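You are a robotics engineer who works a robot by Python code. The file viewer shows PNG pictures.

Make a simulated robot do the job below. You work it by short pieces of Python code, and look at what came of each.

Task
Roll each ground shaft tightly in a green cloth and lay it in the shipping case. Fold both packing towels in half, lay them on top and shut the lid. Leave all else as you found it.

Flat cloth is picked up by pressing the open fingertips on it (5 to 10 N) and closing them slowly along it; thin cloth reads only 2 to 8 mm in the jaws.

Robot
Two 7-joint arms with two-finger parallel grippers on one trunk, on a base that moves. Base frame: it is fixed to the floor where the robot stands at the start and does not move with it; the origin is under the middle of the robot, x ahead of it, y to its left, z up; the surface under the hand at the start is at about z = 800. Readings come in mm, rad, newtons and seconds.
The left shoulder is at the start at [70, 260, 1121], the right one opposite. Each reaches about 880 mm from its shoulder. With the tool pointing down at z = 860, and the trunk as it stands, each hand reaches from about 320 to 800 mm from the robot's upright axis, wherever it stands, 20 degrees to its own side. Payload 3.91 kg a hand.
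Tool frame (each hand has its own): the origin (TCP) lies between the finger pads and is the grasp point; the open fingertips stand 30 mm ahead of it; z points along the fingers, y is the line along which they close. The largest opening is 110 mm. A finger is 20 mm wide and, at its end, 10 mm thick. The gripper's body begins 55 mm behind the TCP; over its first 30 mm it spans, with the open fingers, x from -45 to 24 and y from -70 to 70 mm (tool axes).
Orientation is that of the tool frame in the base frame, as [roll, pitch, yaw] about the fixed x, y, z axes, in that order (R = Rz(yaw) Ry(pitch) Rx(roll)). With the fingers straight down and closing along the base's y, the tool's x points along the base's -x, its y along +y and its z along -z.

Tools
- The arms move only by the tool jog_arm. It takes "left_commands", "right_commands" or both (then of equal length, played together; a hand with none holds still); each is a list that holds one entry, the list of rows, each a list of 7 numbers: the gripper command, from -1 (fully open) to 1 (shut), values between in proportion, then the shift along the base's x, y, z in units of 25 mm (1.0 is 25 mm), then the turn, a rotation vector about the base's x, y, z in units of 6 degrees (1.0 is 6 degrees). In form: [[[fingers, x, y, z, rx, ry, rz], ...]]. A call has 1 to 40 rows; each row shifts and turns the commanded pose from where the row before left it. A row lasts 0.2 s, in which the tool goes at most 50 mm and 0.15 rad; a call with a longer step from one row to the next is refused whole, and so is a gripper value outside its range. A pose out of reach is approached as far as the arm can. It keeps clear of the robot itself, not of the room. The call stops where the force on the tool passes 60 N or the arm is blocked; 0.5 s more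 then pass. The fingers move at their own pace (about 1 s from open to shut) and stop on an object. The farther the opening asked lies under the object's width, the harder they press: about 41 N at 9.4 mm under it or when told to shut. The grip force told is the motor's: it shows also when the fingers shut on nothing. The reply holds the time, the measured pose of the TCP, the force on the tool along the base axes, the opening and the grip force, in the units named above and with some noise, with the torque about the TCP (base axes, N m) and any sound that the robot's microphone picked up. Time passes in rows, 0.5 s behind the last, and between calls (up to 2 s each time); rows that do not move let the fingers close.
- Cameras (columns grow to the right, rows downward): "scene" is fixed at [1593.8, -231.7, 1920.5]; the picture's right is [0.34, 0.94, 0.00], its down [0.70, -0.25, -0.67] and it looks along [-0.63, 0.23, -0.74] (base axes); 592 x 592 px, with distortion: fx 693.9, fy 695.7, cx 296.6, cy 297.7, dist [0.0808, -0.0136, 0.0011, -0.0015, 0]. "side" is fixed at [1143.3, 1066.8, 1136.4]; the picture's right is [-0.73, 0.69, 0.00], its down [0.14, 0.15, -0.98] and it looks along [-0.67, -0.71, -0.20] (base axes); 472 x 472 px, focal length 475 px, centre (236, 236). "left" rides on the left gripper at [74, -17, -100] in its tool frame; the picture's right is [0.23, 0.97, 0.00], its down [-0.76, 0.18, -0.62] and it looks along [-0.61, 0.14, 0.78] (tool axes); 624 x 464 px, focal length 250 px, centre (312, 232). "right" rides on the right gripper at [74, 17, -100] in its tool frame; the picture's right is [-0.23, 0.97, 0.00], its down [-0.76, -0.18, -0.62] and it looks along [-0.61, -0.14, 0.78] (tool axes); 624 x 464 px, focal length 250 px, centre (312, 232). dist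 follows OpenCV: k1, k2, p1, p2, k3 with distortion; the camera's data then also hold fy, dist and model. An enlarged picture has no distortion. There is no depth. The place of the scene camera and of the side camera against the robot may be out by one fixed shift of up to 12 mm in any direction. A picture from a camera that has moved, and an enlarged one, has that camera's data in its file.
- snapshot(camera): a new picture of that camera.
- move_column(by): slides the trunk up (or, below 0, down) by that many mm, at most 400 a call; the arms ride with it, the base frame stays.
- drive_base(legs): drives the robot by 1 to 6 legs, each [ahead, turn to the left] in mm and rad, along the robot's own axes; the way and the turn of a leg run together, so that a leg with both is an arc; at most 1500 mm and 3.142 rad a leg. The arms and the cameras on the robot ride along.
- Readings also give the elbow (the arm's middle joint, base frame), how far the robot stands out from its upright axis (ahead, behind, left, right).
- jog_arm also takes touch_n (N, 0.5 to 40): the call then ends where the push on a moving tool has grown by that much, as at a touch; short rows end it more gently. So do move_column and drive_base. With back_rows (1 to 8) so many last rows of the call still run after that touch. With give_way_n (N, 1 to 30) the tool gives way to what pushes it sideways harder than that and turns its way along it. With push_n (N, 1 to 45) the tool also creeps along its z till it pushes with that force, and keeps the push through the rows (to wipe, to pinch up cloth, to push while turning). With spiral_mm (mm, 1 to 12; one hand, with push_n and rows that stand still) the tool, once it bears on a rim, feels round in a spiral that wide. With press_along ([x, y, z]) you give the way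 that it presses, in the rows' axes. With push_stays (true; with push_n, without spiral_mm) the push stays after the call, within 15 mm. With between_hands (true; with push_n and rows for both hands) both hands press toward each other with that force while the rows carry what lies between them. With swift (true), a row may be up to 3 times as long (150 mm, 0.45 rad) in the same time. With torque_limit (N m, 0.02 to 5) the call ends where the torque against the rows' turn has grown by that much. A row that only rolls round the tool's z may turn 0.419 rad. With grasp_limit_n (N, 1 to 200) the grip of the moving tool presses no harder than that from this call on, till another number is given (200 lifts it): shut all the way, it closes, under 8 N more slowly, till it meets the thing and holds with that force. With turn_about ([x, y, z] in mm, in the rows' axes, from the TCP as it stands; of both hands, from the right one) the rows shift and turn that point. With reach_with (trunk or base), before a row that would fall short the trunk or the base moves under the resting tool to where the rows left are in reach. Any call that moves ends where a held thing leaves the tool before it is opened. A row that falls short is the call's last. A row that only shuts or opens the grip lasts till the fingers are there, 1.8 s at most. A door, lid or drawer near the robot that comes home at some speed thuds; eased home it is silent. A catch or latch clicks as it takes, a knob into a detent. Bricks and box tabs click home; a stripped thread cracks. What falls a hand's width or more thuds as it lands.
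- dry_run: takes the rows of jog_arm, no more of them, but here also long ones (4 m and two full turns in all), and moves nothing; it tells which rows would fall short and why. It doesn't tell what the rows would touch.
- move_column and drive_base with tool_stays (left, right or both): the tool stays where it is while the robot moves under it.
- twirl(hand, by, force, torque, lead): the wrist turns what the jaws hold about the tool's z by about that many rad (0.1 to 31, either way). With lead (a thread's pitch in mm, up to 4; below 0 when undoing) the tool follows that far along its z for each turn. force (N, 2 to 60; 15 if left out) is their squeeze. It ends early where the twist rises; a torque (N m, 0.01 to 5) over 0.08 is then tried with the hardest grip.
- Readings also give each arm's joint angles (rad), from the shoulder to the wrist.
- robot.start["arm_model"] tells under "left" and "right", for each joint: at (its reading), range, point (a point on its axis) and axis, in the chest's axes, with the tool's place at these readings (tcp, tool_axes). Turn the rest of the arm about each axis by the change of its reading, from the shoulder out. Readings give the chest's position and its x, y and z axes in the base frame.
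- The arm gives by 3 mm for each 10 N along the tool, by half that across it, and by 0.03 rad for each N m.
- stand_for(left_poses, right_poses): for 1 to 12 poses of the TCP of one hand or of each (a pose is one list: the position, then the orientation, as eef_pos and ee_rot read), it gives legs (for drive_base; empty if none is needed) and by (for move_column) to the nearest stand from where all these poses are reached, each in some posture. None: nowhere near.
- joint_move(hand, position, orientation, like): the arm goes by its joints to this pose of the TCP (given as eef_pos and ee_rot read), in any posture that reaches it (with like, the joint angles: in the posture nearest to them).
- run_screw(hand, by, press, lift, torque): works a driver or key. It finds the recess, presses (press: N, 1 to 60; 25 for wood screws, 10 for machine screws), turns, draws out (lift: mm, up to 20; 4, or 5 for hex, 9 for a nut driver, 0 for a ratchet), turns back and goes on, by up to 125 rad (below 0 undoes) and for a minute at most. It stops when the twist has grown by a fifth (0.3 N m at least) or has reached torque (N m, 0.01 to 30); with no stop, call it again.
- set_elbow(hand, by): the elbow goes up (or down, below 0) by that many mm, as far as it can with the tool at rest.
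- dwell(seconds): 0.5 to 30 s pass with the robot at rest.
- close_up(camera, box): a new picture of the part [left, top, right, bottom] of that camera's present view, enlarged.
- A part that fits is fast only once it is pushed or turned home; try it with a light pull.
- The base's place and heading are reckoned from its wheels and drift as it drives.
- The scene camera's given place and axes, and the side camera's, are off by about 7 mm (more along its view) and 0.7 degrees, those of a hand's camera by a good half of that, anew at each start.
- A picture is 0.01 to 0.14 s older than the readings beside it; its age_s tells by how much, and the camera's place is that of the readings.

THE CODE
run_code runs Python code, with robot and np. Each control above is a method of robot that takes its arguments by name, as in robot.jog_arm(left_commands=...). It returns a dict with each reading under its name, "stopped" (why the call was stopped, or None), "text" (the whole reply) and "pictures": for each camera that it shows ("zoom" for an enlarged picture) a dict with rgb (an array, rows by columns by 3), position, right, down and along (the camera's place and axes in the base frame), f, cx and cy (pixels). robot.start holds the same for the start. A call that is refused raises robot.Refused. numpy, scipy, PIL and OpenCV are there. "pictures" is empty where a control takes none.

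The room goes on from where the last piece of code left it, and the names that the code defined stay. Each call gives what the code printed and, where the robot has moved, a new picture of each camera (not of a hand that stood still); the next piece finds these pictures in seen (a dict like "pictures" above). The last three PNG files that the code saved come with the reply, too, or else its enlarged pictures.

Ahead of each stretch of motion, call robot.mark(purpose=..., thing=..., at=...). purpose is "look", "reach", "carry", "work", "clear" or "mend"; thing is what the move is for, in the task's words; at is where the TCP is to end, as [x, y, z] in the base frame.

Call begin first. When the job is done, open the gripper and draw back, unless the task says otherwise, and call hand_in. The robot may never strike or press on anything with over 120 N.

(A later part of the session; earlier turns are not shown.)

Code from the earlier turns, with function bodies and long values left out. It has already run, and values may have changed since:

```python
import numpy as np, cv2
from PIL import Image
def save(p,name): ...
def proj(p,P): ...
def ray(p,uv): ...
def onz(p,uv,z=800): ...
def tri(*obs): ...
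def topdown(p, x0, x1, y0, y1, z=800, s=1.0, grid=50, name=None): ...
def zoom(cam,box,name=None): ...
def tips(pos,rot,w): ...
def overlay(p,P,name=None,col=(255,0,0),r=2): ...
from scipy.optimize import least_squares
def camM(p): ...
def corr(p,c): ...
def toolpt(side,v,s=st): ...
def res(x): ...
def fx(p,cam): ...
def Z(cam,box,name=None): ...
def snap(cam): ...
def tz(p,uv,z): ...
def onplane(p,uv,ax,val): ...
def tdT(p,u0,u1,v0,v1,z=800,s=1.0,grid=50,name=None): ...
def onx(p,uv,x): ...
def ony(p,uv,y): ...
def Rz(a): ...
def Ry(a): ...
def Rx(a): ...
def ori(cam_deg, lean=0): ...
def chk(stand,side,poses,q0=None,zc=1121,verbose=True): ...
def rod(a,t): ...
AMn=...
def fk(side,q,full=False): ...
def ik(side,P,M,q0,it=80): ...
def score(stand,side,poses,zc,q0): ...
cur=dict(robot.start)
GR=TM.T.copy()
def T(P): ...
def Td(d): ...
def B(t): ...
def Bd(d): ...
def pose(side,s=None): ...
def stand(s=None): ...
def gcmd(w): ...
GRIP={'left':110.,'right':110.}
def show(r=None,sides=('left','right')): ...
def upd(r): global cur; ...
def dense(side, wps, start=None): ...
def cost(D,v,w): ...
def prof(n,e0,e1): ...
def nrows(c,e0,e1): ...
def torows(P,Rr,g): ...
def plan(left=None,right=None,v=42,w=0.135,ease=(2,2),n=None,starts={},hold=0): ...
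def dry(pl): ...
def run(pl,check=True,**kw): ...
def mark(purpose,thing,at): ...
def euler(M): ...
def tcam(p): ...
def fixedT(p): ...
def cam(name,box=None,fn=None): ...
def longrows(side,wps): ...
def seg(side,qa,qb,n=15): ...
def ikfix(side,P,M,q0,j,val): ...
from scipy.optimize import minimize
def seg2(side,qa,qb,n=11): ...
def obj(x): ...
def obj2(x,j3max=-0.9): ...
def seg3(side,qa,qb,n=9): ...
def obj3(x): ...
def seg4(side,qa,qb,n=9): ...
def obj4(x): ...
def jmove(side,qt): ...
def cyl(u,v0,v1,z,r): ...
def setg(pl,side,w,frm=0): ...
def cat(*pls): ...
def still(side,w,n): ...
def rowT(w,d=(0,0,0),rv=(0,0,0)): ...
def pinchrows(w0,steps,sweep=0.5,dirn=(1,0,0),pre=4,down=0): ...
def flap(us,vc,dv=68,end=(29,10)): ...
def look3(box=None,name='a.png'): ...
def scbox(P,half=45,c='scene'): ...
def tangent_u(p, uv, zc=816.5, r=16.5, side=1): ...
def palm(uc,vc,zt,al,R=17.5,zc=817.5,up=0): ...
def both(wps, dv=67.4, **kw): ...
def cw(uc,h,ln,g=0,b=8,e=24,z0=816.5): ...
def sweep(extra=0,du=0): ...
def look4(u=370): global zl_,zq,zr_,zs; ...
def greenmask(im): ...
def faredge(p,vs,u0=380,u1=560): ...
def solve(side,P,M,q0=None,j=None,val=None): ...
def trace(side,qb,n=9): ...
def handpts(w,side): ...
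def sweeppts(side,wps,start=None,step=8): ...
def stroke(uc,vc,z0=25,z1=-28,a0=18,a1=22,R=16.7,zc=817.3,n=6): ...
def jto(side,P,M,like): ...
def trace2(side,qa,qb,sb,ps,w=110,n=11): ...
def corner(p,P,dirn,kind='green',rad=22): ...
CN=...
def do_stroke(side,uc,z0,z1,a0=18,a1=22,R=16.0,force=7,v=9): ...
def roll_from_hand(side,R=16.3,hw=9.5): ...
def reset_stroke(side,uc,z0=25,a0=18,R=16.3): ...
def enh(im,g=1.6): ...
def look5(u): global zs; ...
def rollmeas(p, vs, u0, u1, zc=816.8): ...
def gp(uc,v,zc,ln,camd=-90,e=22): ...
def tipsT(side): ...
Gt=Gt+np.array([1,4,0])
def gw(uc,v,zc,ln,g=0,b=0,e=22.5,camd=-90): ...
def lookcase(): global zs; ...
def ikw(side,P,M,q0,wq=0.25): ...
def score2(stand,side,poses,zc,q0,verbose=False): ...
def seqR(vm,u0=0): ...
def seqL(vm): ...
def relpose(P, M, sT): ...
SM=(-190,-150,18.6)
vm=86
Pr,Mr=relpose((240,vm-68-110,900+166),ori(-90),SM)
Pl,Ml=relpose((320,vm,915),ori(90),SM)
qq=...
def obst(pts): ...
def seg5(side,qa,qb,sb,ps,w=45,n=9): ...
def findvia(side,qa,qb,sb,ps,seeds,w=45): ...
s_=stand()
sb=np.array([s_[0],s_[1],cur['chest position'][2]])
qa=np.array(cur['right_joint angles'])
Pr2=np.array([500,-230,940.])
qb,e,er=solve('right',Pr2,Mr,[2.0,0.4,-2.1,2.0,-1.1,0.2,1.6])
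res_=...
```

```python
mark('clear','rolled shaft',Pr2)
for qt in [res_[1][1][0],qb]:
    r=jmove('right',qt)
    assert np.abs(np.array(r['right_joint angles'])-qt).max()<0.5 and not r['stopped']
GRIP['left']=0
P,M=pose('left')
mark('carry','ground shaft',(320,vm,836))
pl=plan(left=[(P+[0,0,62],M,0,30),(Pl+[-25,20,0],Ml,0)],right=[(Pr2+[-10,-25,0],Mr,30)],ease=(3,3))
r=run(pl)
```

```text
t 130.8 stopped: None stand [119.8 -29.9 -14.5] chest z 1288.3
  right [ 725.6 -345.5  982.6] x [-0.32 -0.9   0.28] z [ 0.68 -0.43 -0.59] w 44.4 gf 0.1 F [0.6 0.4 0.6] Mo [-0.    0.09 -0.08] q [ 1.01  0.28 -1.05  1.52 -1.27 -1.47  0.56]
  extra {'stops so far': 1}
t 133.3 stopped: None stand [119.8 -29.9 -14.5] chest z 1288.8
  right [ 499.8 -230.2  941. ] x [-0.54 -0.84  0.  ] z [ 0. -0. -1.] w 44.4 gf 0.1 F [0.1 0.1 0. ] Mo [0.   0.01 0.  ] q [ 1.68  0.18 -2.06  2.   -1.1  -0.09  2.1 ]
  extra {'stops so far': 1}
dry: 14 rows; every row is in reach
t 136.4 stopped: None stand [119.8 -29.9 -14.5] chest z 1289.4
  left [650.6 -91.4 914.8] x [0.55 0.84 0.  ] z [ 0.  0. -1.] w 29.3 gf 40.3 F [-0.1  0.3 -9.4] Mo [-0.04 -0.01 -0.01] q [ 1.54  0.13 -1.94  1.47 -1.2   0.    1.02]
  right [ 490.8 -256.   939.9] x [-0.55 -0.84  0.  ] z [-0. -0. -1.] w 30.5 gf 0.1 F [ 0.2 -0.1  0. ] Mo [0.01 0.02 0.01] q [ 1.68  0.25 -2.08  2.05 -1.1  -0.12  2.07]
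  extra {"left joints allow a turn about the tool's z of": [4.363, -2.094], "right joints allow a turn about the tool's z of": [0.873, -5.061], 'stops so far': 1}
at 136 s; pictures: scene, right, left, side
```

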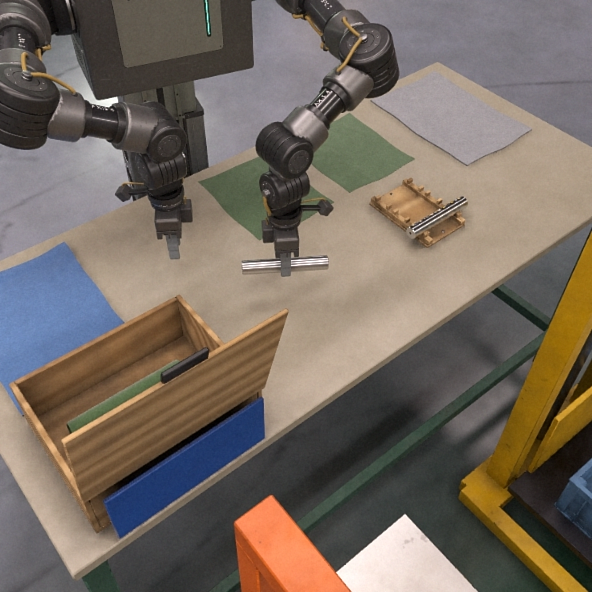

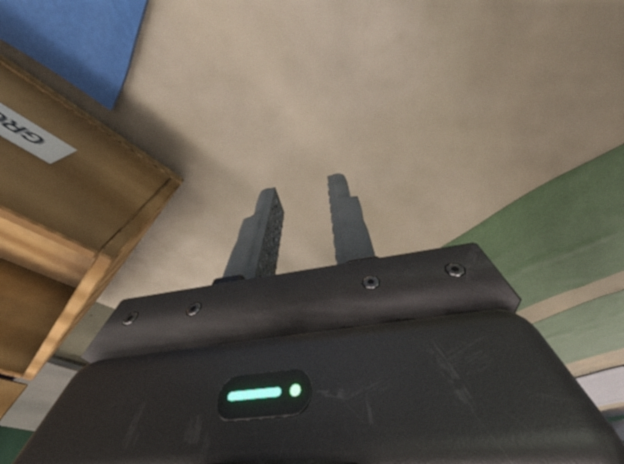

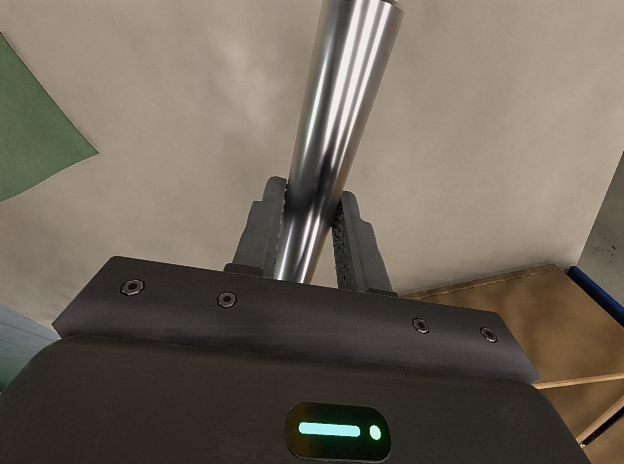

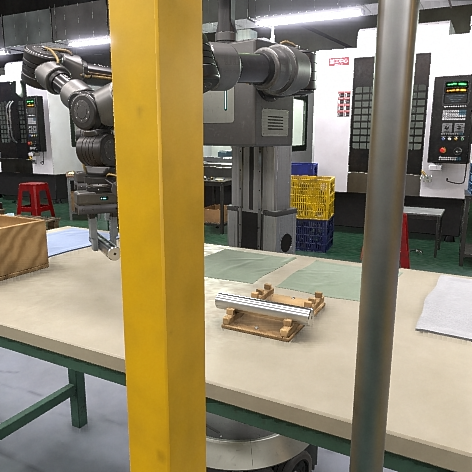

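```python
def arcs(s,legs):
    x,y,h=s[0],s[1],np.radians(s[2]);tr=[]
    for a,t in legs:
        for k in range(20):
            x+=a/20*np.cos(h+t/40);y+=a/20*np.sin(h+t/40);h+=t/20;tr.append((x,y,np.degrees(h)))
    return np.array(tr)
def twoarc(sT,a1,g=(0.5,-200)):
    s=stand();dt=np.radians(sT[2]-s[2])
    f=lambda x:arcs(s,[(a1,x[0]),(x[1],dt-x[0])])[-1][:2]-np.array(sT[:2])
    x=least_squares(f,g,x_scale=[1,200]).x; return [[float(a1),float(x[0])],[float(x[1]),float(dt-x[0])]]
legs=twoarc(SM,-70);print(legs); print(arcs(stand(),legs)[::8].round())
r=upd(robot.drive_base(legs=legs)); show(r)
r=upd(robot.move_column(by=float(1125-r['chest position'][2]),tool_stays='both')); show(r)
pL=cam('left');pR=cam('right')
ia=topdown(pL,150,520,-100,320,z=801,s=1.5,grid=20);ib=topdown(pR,150,520,-100,320,z=801,s=1.5,grid=20)
Image.fromarray(np.hstack([ia,ib])).save('a.png')
```

```text
[[-70.0, 0.7859715110394366], [-266.74526267743886, -0.20745435854954042]]
[[ 116.  -29.  -12.]
 [  89.  -28.    6.]
 [  62.  -35.   24.]
 [  -6.  -72.   28.]
 [-103. -117.   23.]]
t 140.6 stopped: None stand [-186.9 -163.6   21.2] chest z 1289.4
  left [277.3  96.5 913.7] x [-0.04  1.    0.  ] z [ 0.  0. -1.] w 29.3 gf 41.4 F [-0.1  0.8 -9.9] Mo [-0.09 -0.03 -0.02] q [ 1.54  0.13 -1.94  1.47 -1.2   0.    1.02]
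  right [ 243.2 -130.3  939. ] x [ 0.04 -1.    0.  ] z [-0. -0. -1.] w 30.5 gf 0.0 F [ 0.1 -0.  -0.1] Mo [0.01 0.01 0.  ] q [ 1.68  0.25 -2.08  2.05 -1.1  -0.12  2.07]
  extra {'stops so far': 1}
t 143.8 stopped: None stand [-187.  -163.7   21.2] chest z 1126.4
  left [275.9  95.7 915.3] x [-0.04  1.    0.  ] z [ 0.  0. -1.] w 29.3 gf 40.7 F [ 0.1 -0.  -9.4] Mo [-0.01  0.01 -0.01] q [ 1.82  0.17 -1.78  1.6  -1.4   0.24  1.1 ]
  right [ 242.  -131.7  939.9] x [ 0.04 -1.    0.  ] z [-0. -0. -1.] w 30.5 gf 0.0 F [ 0.1  0.2 -0.1] Mo [-0.02  0.01  0.  ] q [ 2.03  0.32 -1.89  2.18 -1.19  0.26  2.17]
  extra {'stops so far': 1}
at 144 s; pictures: scene, right, left, side, a.png
```

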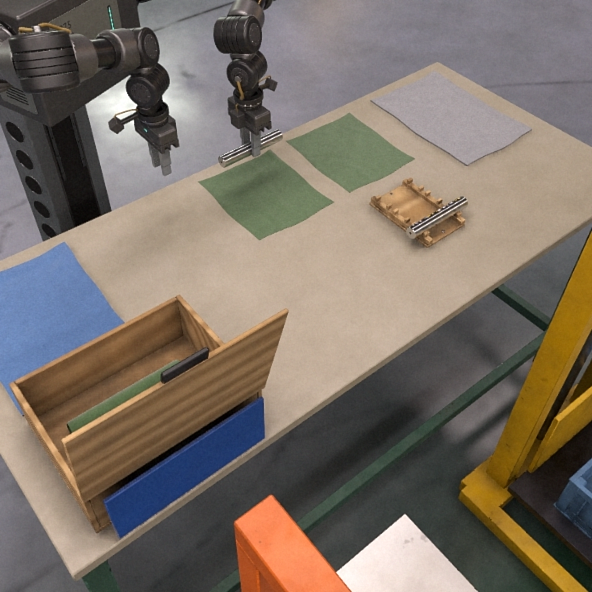

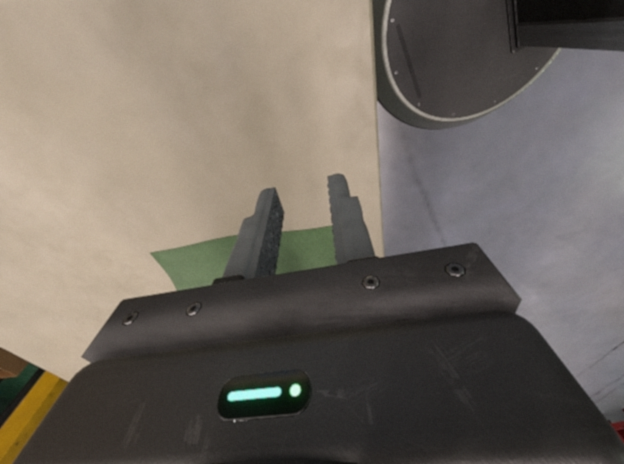

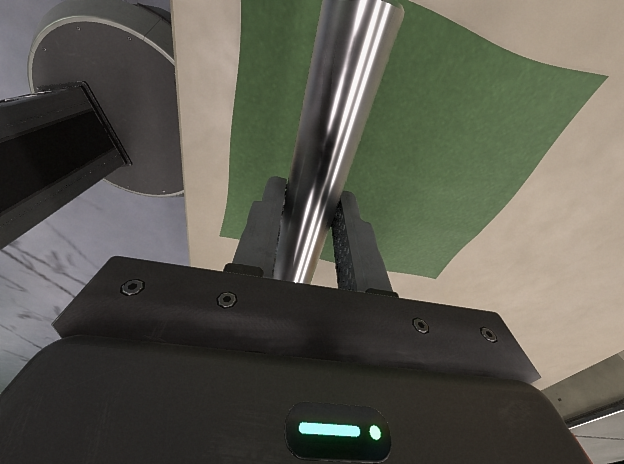

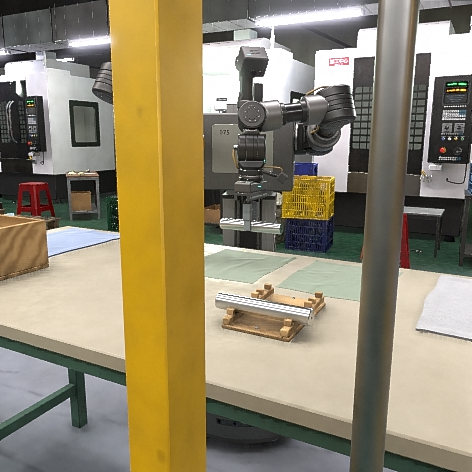

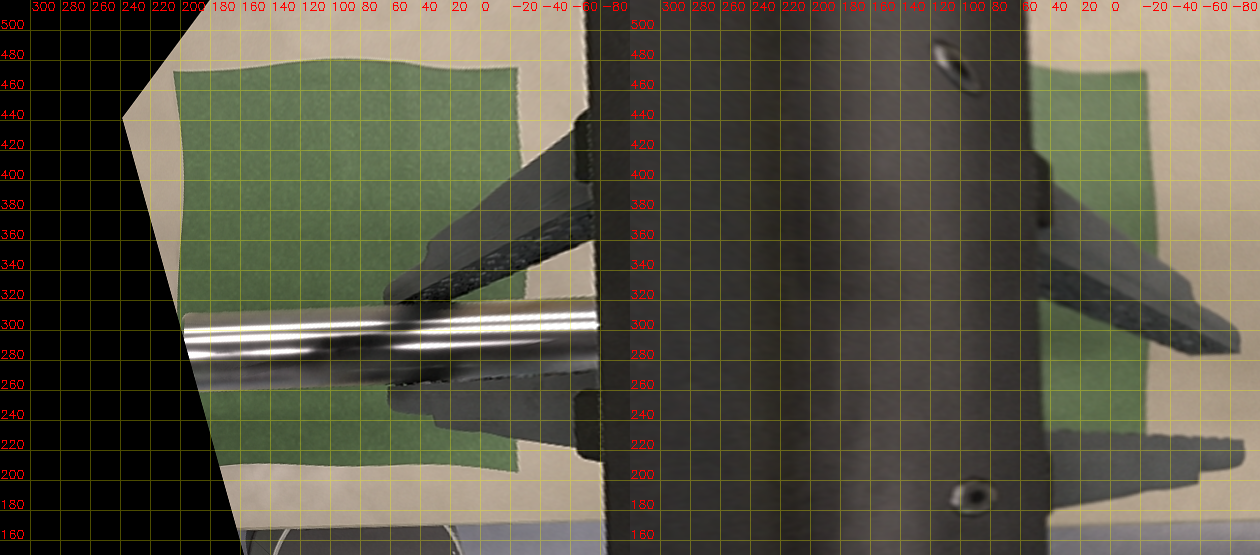

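```python
def reloc(meas,true):
    global GR,Gt
    A=np.array(meas)[:,:2];Bq=np.array(true)[:,:2];ca=A.mean(0);cb=Bq.mean(0)
    H=(A-ca).T@(Bq-cb);th=np.arctan2(H[0,1]-H[1,0],H[0,0]+H[1,1]);Rr=Rz(np.degrees(th))
    t=np.r_[cb,0]-Rr@np.r_[ca,0]
    GR=Rr@GR;Gt=Rr@Gt+t
    print('turn %.2f deg, shift at centre'%np.degrees(th),(cb-ca).round(1),'residuals',((A@Rr[:2,:2].T+t[:2])-Bq).round(1).tolist(),'stand',stand().round(1))
ms=[corner(pL,*CN[n]) for n in('cMnr','cMfr','cMfl')]+[corner(pR,*CN['cMfr'])];print(ms)
reloc(ms,[np.array(CN[n][0][:2])-np.array(CN[n][1])*0.5 for n in('cMnr','cMfr','cMfl','cMfr')])
pL=cam('left');pR=cam('right');print(onz(pL,(176,50),800),onz(pL,(188,250),800),onz(pR,(373,20),800),onz(pR,(382,230),800))
```

```text
[array([206.625, -24.925]), array([473.875, -23.625]), array([471.925, 203.725]), array([470.375, -22.625])]
turn -1.59 deg, shift at centre [ 4.9 -5.2] residuals [[2.0, -0.3], [0.6, 0.3], [0.2, -1.5], [-2.8, 1.4]] stand [-187.4 -152.3   19.6]
[176.43779225 137.28344265 800.        ] [173.90076199 -56.07587467 800.        ] [ 172.73536656 -205.71116308  800.        ] [174.19725413  -2.51897763 800.        ]
at 144 s; pictures: none, as the robot has not moved
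```

```python
def adjust(deg,about,shift=(0,0)):
    global GR,Gt
    Rr=Rz(deg);c=np.array([about[0],about[1],0.]);GR=Rr@GR;Gt=Rr@(Gt-c)+c+[shift[0],shift[1],0]
adjust(0.5,(340,60),(0.5,0))
vc=85.5;us=331;dvv=72
mark('carry','ground shaft',(us,vc,836))
pl=plan(left=[((us,vc,880),ori(90),0,25),((us,vc,842),None,0)],right=[((236,vc-dvv-45,880),ori(-90),32)],v=22,ease=(2,2))
r=run(pl)
r=run(plan(left=[((us,vc,831),ori(90))],n=5,ease=(0,0)),check=False,touch_n=8)
```

```text
dry: 8 rows; every row is in reach
t 146.2 stopped: None stand [-185.  -156.9   20.1] chest z 1124.6
  left [331.3  85.5 841.5] x [-0.01  1.   -0.  ] z [ 0. -0. -1.] w 29.3 gf 41.5 F [-0.  -0.1 -9.4] Mo [ 0.01  0.01 -0.01] q [ 1.75  0.03 -2.    1.34 -1.19  0.27  0.97]
  right [236.2 -31.3 879.8] x [-0. -1.  0.] z [-0. -0. -1.] w 30.5 gf 0.1 F [ 0.1  0.2 -0.1] Mo [-0.03  0.01  0.01] q [ 1.88  0.04 -1.92  1.88 -1.17  0.2   2.17]
  extra {"left joints allow a turn about the tool's z of": [4.189, -2.094], "right joints allow a turn about the tool's z of": [0.873, -5.411], 'stops so far': 1}
t 147.9 stopped: stopped in row 5 (left hand): the force on the tool changed by as much as was asked; the commanded pose now lies on the row's line, as far along as the tool got stand [-185.  -156.9   20.1] chest z 1124.6
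  left [332.   84.6 836.8] x [ 0.  1. -0.] z [-0.01 -0.   -1.  ] w 29.3 gf 40.6 F [-0.1  0.3 -6.8] Mo [-0.09  0.   -0.01] q [ 1.74  0.02 -2.01  1.31 -1.19  0.28  0.96]
  extra {"left joints allow a turn about the tool's z of": [4.189, -2.094], 'stops so far': 1, 'stopped in row 5 (left hand)': "the force on the tool changed by as much as was asked; the commanded pose now lies on the row's line, as far along as the tool got"}
at 148 s; pictures: scene, right, left, side
```

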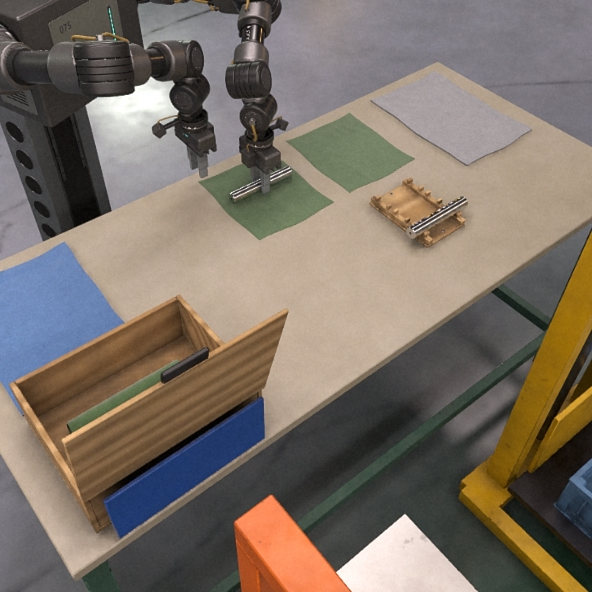

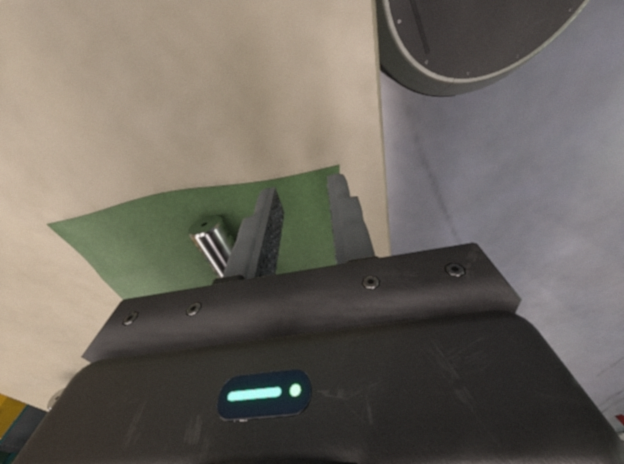

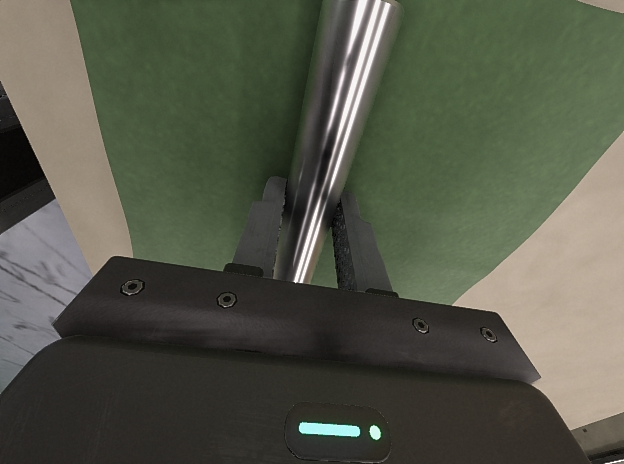

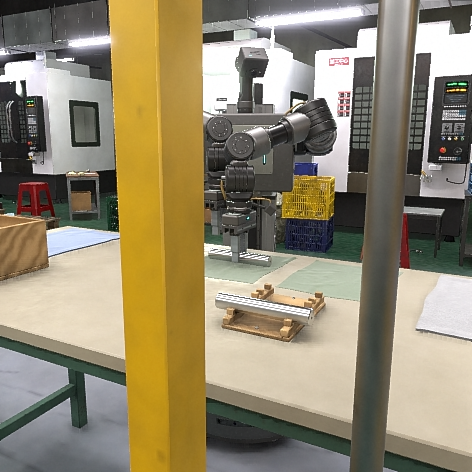

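```python
def topinch(us,vc,dvv,eL,eR,w0=32):
    mark('reach','green cloth',(eL+23,vc+dvv,835))
    rel={'left_commands':[[rowT(33),rowT(33),rowT(39),rowT(39)]]}
    a=plan(left=[((us,vc,880),None,39,14),((eL+7+w0/2,vc+dvv,876),None,w0,25),((eL+7+w0/2,vc+dvv,835.5),ori(90),w0)],ease=(3,3),v=28)
    n=len(a['left_commands'][0]); setg(a,'left',39); setg(a,'left',w0,5)
    b=plan(right=[((eR+7+w0/2,vc-dvv,875),None,w0+3,25),((eR+7+w0/2,vc-dvv,835.5),ori(-90),w0)],n=n-3,ease=(3,3)); setg(b,'right',w0)
    b=cat(still('right',w0,3),b)
    r=run(cat(rel,{**a,**b}))
    pL=cam('left');pR=cam('right')
    ia=topdown(pL,160,400,vc-20,vc+140,z=801,s=3,grid=10);ib=topdown(pR,160,400,vc-140,vc+20,z=801,s=3,grid=10)
    Image.fromarray(np.hstack([ia,ib])).save('a.png')
GRIP['right']=32
topinch(332,vc,dvv,215.5,212)
```

```text
dry: 14 rows; every row is in reach
t 151.4 stopped: None stand [-185.  -156.9   20.1] chest z 1125.5
  left [238.2 157.7 835.4] x [-0.  1.  0.] z [ 0.  0. -1.] w 32.4 gf 0.1 F [-0.2 -0.   0.1] Mo [-0.   -0.03 -0.01] q [ 1.76  0.34 -1.98  1.79 -1.2   0.1   1.09]
  right [234.9  13.6 835.5] x [-0. -1.  0.] z [-0. -0. -1.] w 30.5 gf 0.1 F [0.  0.1 0.2] Mo [-0.02  0.02  0.01] q [ 1.78 -0.08 -1.96  1.68 -1.14  0.17  2.11]
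  extra {"left joints allow a turn about the tool's z of": [4.189, -1.92], "right joints allow a turn about the tool's z of": [0.873, -4.363], 'stops so far': 1}
at 151 s; pictures: scene, right, left, side, a.png
```

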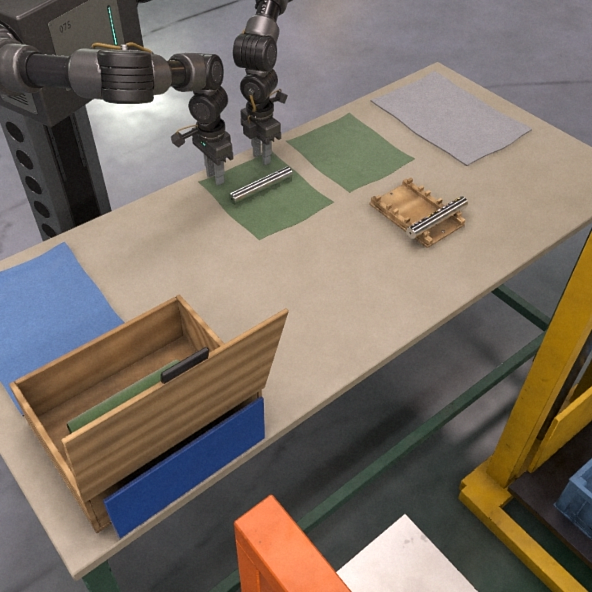

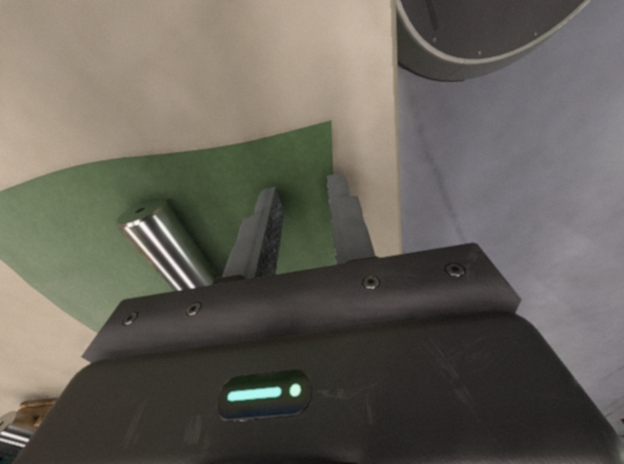

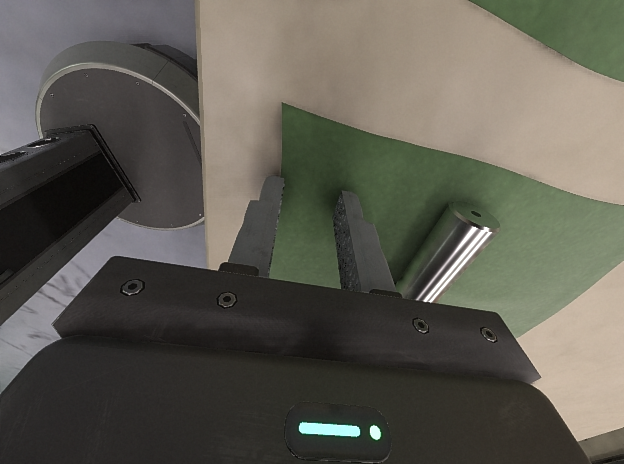

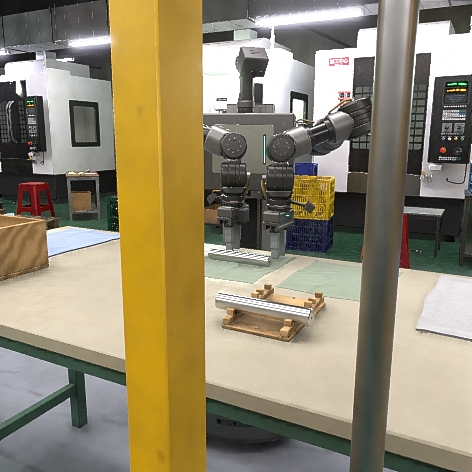

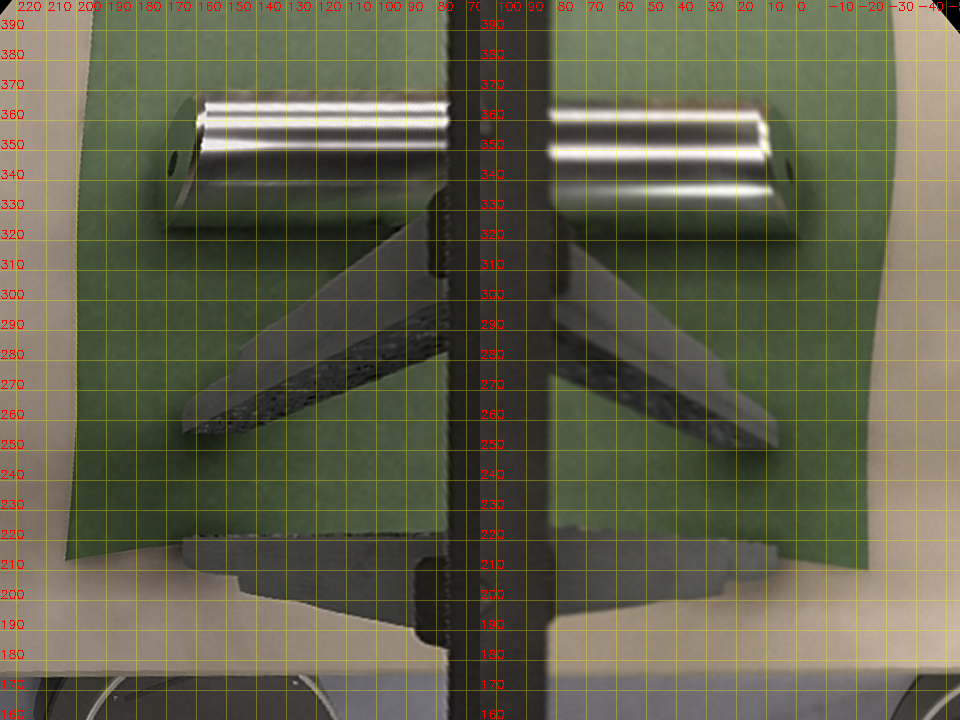

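```python
def pinch(duL,duR,w0=32):
    out={}
    for s,du in(('left',duL),('right',duR)):
        rows=pinchrows(w0,[26,22,18,14,9,0],down=2.5); rows[0]=rowT(w0,(du,0,-0.5)); rows[1]=rowT(w0,(0,0,-2)); out[s+'_commands']=[rows]
    mark('work','green cloth',pose('left')[0]+[15,0,-5])
    return run(out,check=False,push_n=7)
r=pinch(3.5,1.5)
zl_=cam('left',[220,110,420,260]);zr_=cam('right',[200,110,400,260])
Image.fromarray(np.hstack([zl_['rgb'],zr_['rgb']])).save('a.png')
```

```text
t 153.9 stopped: None stand [-185.  -156.9   20.1] chest z 1125.6
  left [254.6 156.8 832.3] x [-0.01  1.    0.  ] z [ 0.  0. -1.] w 4.6 gf 29.3 F [-1.9 -0.3  7.1] Mo [-0.05  0.05 -0.01] q [ 1.75  0.31 -1.98  1.7  -1.2   0.12  1.04]
  right [249.5  13.6 831.1] x [-0. -1. -0.] z [ 0.  0. -1.] w 2.2 gf 7.5 F [-1.3  1.   6.4] Mo [-0.01  0.06  0.  ] q [ 1.77 -0.07 -1.98  1.64 -1.14  0.17  2.05]
  extra {'left_mean force': [-1.38, -1.18, 6.83], 'right_mean force': [-1.56, 0.38, 6.2], "left joints allow a turn about the tool's z of": [4.189, -1.92], "right joints allow a turn about the tool's z of": [1.047, -5.236], 'stops so far': 1}
at 154 s; pictures: scene, right, left, side, a.png
```

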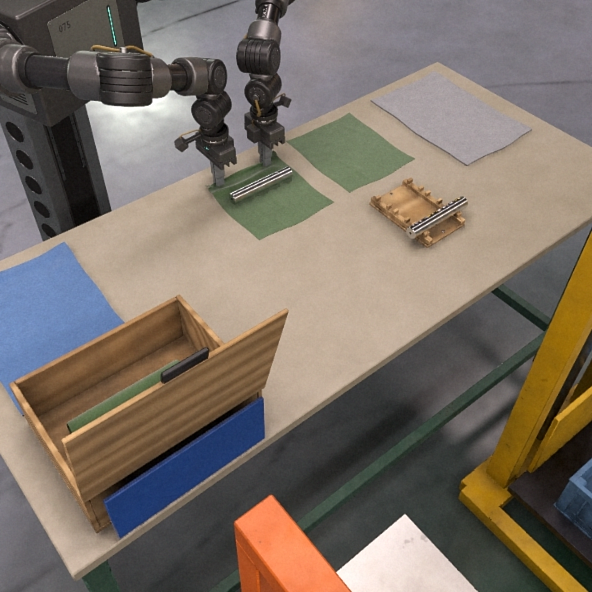

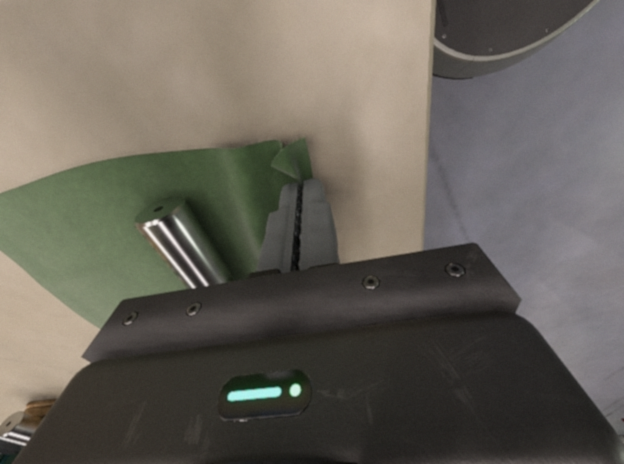

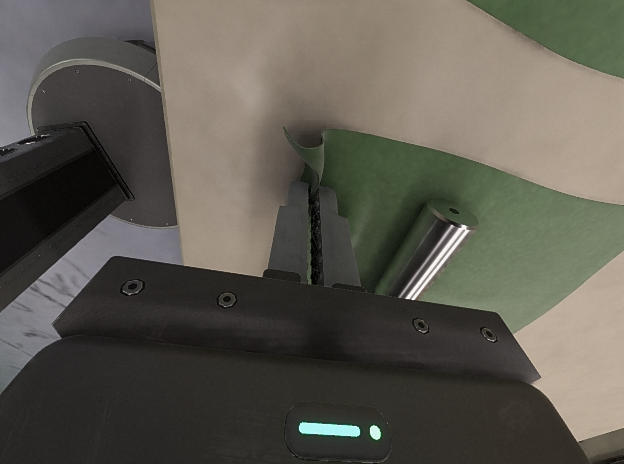

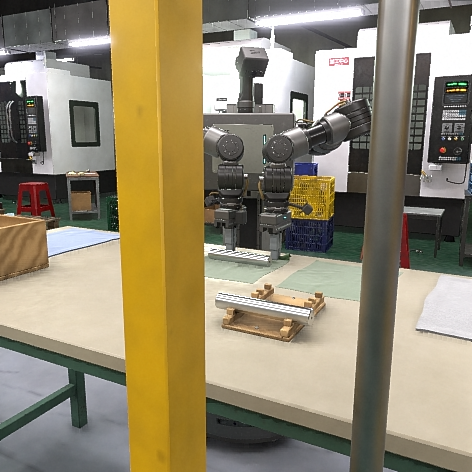

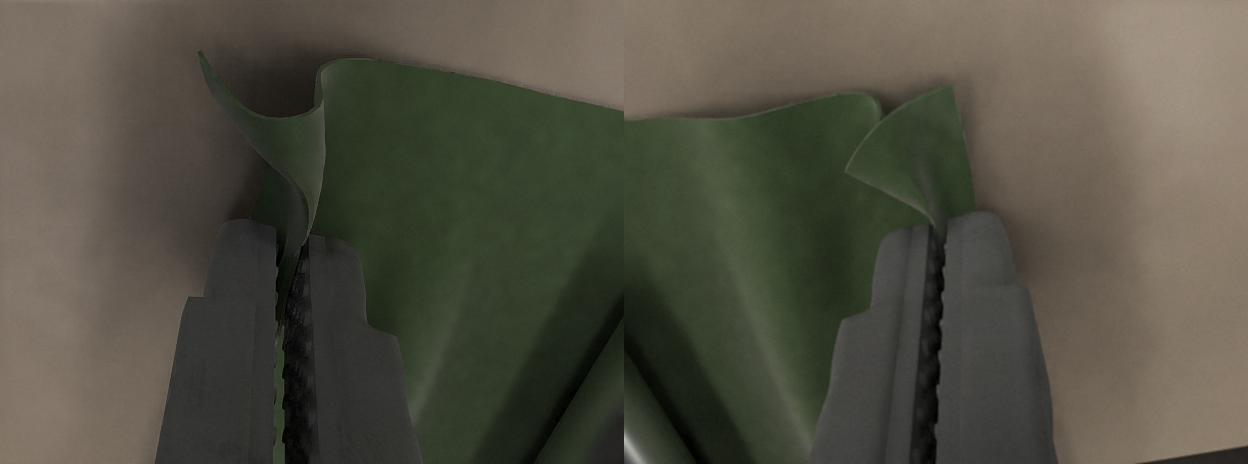

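```python
us=332;vc=85.2;dvv=71.6
mark('work','green cloth',(us+29,vc+dvv,856))
pl=flap(us,vc,dvv,end=(28,11))
r=run(pl)
pL=cam('left');pR=cam('right')
look4(350)
```

```text
dry: 14 rows; every row is in reach
t 157.8 stopped: None stand [-185.  -156.9   20.1] chest z 1124.8
  left [361.7 157.9 854.3] x [0. 1. 0.] z [ 0.  0. -1.] w 4.3 gf 29.6 F [ 0.3 -1.   0.4] Mo [-0.05  0.06  0.  ] q [ 1.75  0.08 -2.05  1.12 -1.23  0.35  0.72]
  right [361.5  13.7 854.2] x [-0. -1.  0.] z [-0. -0. -1.] w 2.2 gf 7.2 F [-0.1  1.3  0.2] Mo [-0.   -0.01  0.01] q [ 1.8  -0.07 -2.09  1.26 -1.13  0.38  1.7 ]
  extra {"left joints allow a turn about the tool's z of": [4.014, -2.443], "right joints allow a turn about the tool's z of": [1.396, -5.061], 'stops so far': 1}
at 158 s; pictures: scene, right, left, side, a.png
```

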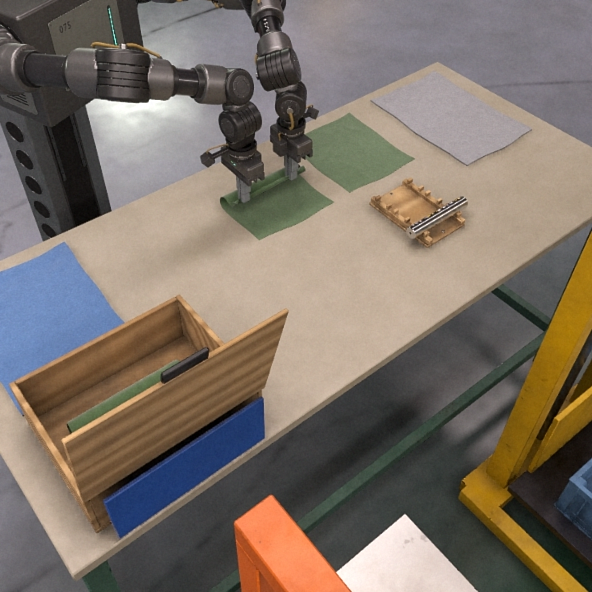

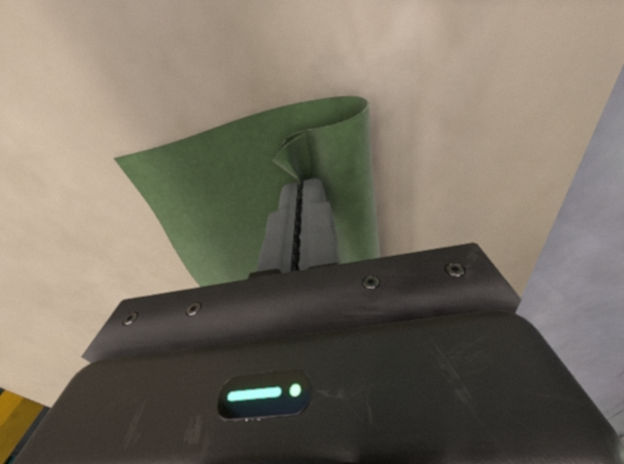

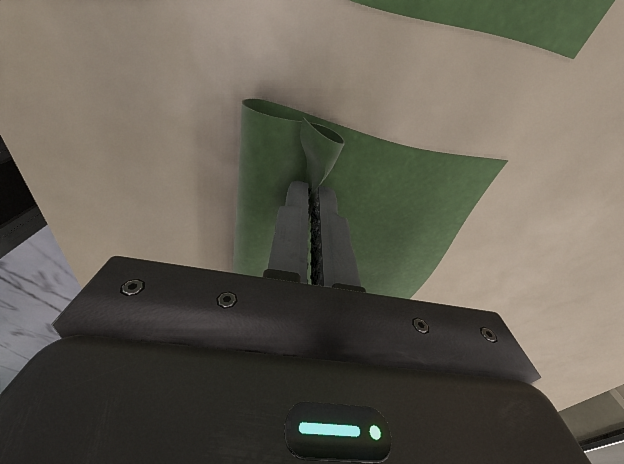

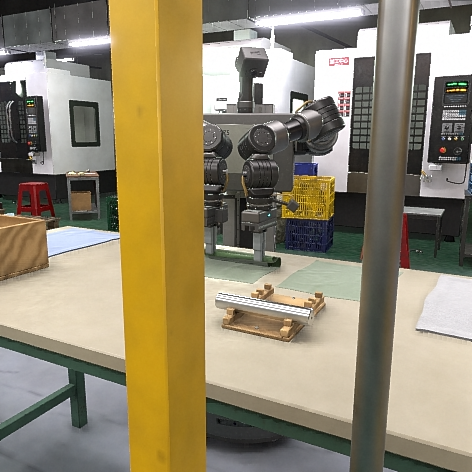

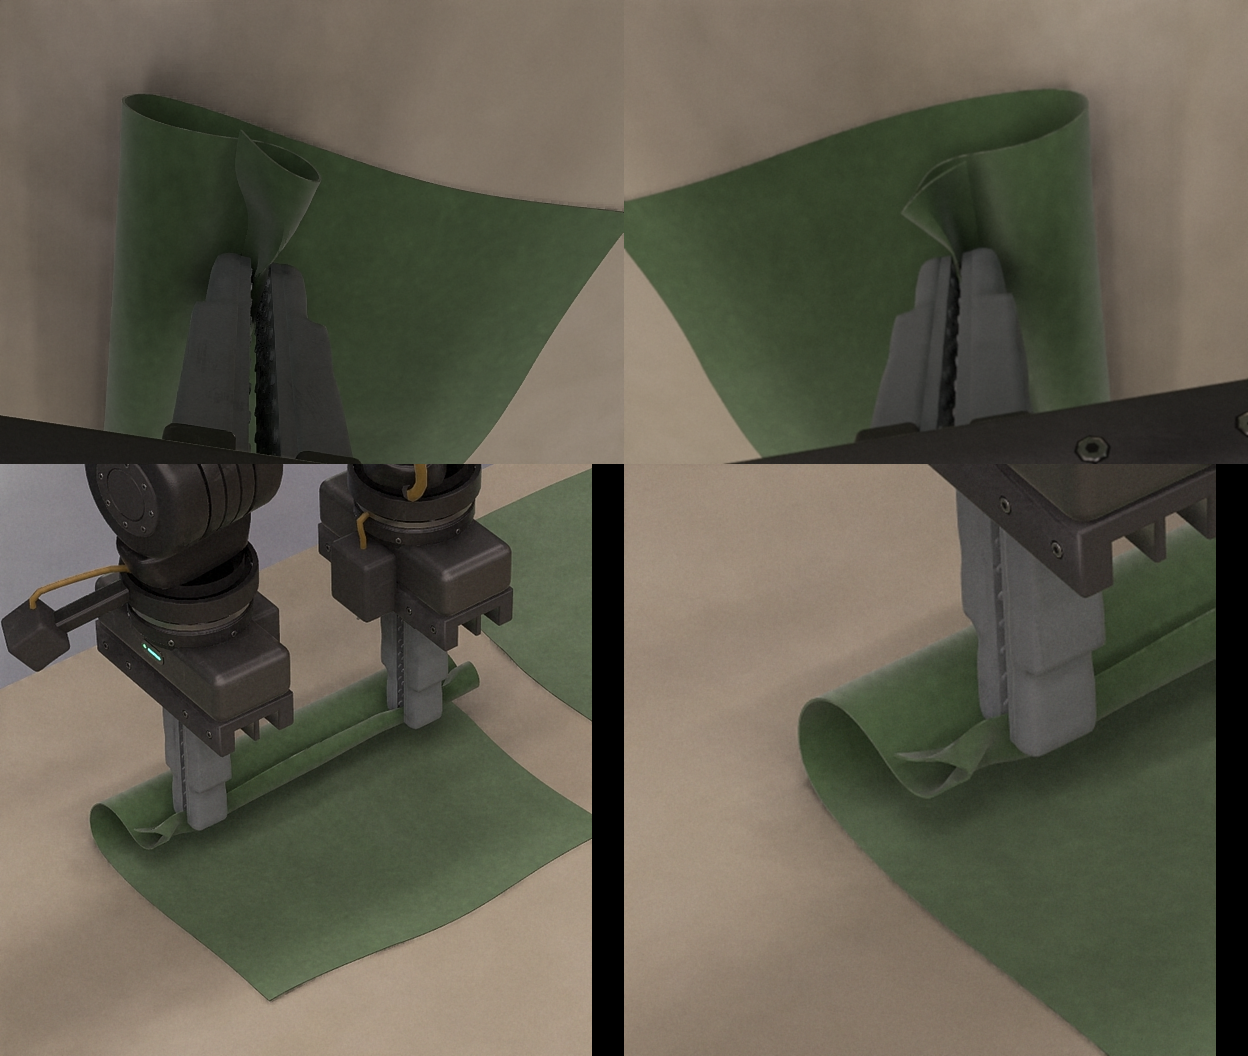

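```python
def rear_u(p,v,u0,u1,zc=816.5,r=16.3):
    uu=np.arange(u0,u1,0.25);P=np.stack([uu,np.full(len(uu),v),np.full(len(uu),zc)],1)
    uv=proj(p,P).round().astype(int);m=greenmask(p['rgb'])[uv[:,1].clip(0,p['rgb'].shape[0]-1),uv[:,0].clip(0,p['rgb'].shape[1]-1)]
    ur=uu[m].min();el=np.arctan2(p['position'][2]-zc,abs(p['position'][0]-ur));return ur+r/np.sin(el)
uL=rear_u(zl_,vc+55,295,340);uR=rear_u(zr_,vc-55,295,340);print(uL,uR)
def regrip(us):
    rel=[rowT(12,(4,0,0)),rowT(22,(5,0,1)),rowT(22,(2,0,2))]
    st_={s:(pose(s)[0]+[11,0,3],pose(s)[1]) for s in('left','right')}
    GRIP['left']=GRIP['right']=22
    pl=both([(us+39,874,0,30,10),(us,874,0,52,12),(us,840.5,0,52,0)],dv=dvv,v=14,starts=st_)
    for k in pl: pl[k][0]=rel+pl[k][0]+[rowT(44),rowT(36),rowT(0),rowT(0)]
    mark('reach','ground shaft',(us,vc+dvv,840.5))
    return run(pl)
us=round((uL+uR)/2-0.3,1); assert abs(us-332)<6
r=regrip(us); look4(350)
```

```text
338.7633340770939 337.681644366121
dry: 15 rows; every row is in reach
t 162.5 stopped: None stand [-185.  -156.9   20.1] chest z 1124.9
  left [338.6 157.1 839.9] x [ 0.  1. -0.] z [-0.01 -0.   -1.  ] w 30.7 gf 39.7 F [-0.7 -0.5  0.1] Mo [ 0.02  0.02 -0.02] q [ 1.74  0.13 -2.03  1.26 -1.2   0.3   0.79]
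  right [338.1  13.5 839.8] x [-0. -1. -0.] z [ 0.  0. -1.] w 31.0 gf 39.8 F [-0.5 -0.   0. ] Mo [-0.03 -0.01 -0.02] q [ 1.78 -0.05 -2.04  1.35 -1.14  0.3   1.77]
  extra {'left_mean force': [-0.31, -0.45, 0.31], 'right_mean force': [-0.16, 0.15, 0.03], "left joints allow a turn about the tool's z of": [4.014, -2.269], "right joints allow a turn about the tool's z of": [1.396, -5.061], 'stops so far': 1}
at 163 s; pictures: scene, right, left, side, a.png
```

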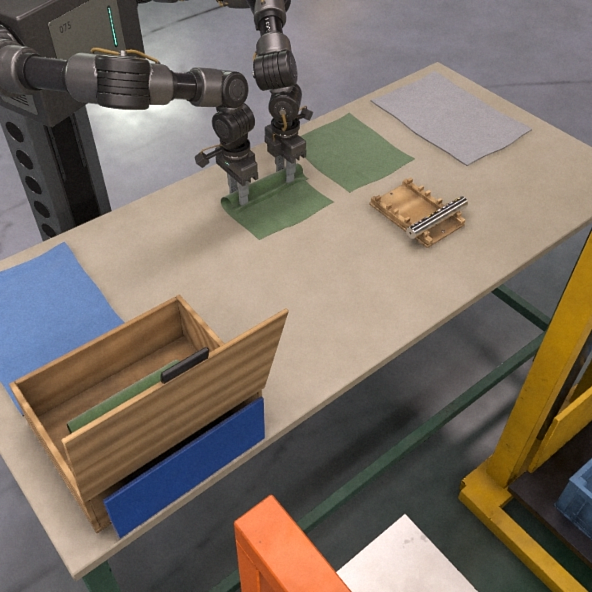

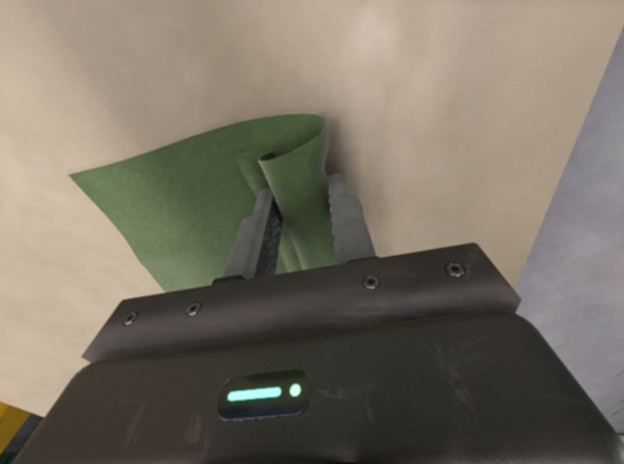

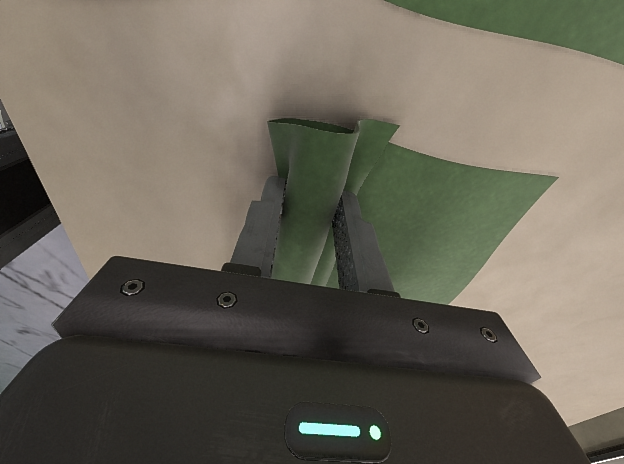

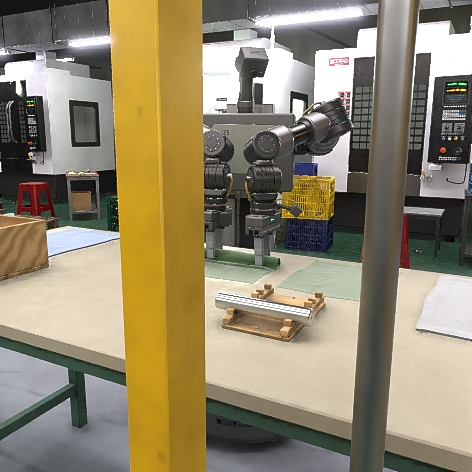

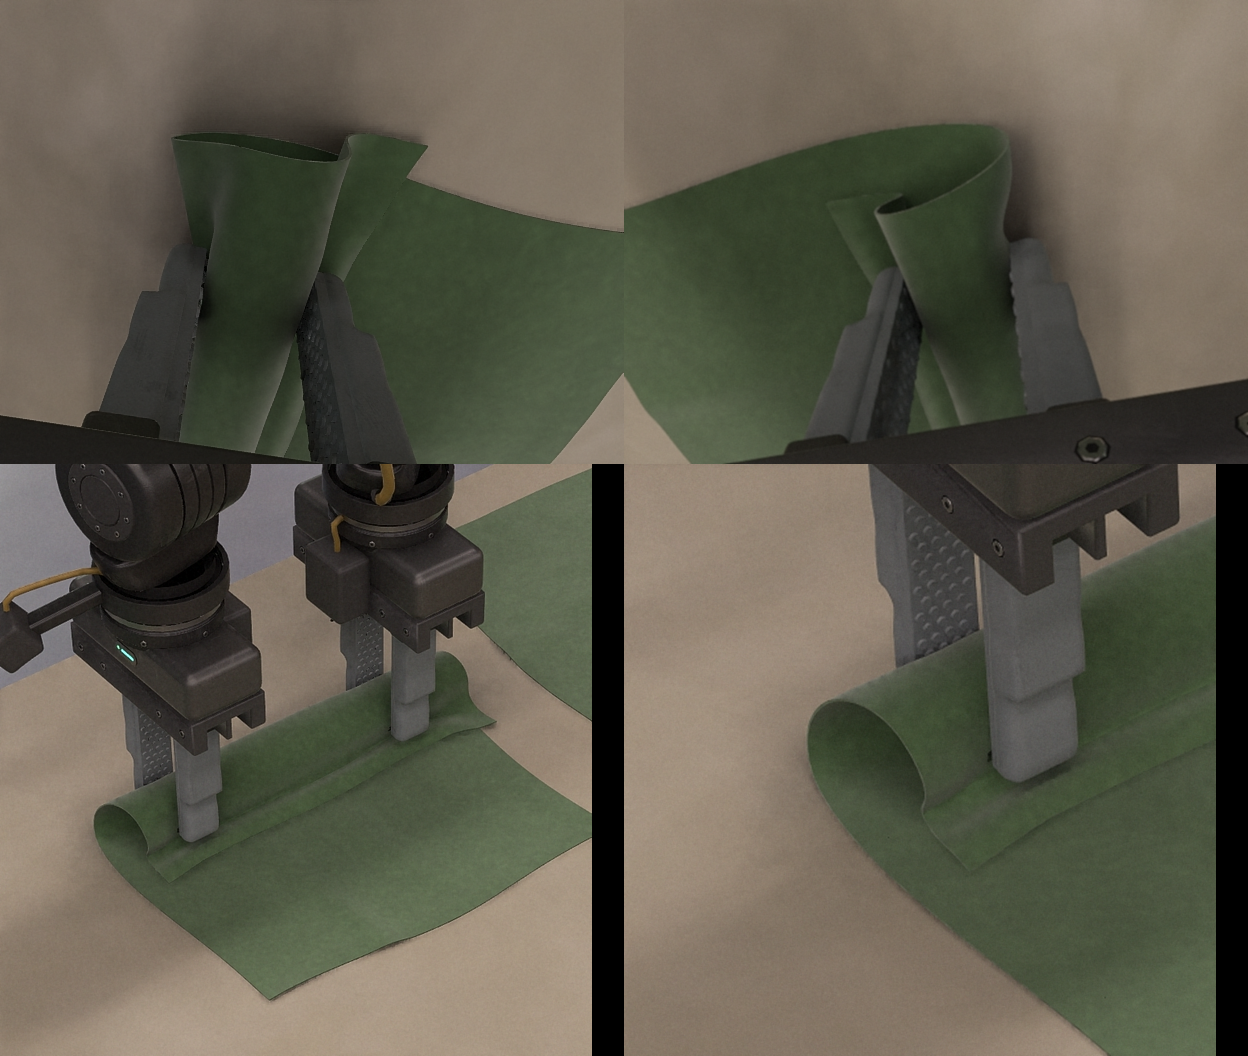

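```python
us=338.3
for ln in (-28,-24,-20,-16):
    pl=both([cw(us-12,14,-6),cw(us-42,33,ln)],dv=dvv,v=12,w=0.09)
    chkpl=both([cw(us-12,14,-6),cw(us-42,33,ln-8)],dv=dvv,v=12,w=0.09)
    if dry(chkpl): break
print(ln)
mark('work','green cloth',(us-35,vc+dvv,872))
r=run(pl); look4(320)
```

```text
dry: 10 rows; left hand would fall short: row 7, 8, 9 (row 7: joint 3 at its end (1 is at the shoulder); short by 2.0 mm and 0.052 rad; the last pose is in reach with the trunk moved by 150.0 mm; with reach_with the robot looks for a place from which the rows are in reach)
dry: 9 rows; left hand would fall short: row 7, 8 (row 7: joint 3, 5 at its end (1 is at the shoulder); short by 3.0 mm and 0.052 rad; the last pose is in reach with the trunk moved by 150.0 mm; with reach_with the robot looks for a place from which the rows are in reach)
dry: 8 rows; every row is in reach
-20
dry: 6 rows; every row is in reach
t 164.2 stopped: None stand [-185.  -156.9   20.1] chest z 1125.8
  left [305.3 157.1 872.9] x [0. 1. 0.] z [-0.34  0.   -0.94] w 30.7 gf 39.4 F [-0.2  1.5 -4.8] Mo [ 0.04  0.08 -0.11] q [ 1.83 -0.07 -2.34  1.04 -1.31  0.84  0.62]
  right [305.2  14.1 873.1] x [-0. -1.  0.] z [-0.34 -0.   -0.94] w 31.0 gf 39.7 F [ 0.8 -1.4 -5.4] Mo [-0.04 -0.09 -0.05] q [ 1.78 -0.05 -2.02  1.22 -1.18  0.7   1.65]
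  extra {"left joints allow a turn about the tool's z of": [3.84, -2.443], "right joints allow a turn about the tool's z of": [1.396, -5.061], 'stops so far': 1}
at 164 s; pictures: scene, right, left, side, a.png
```

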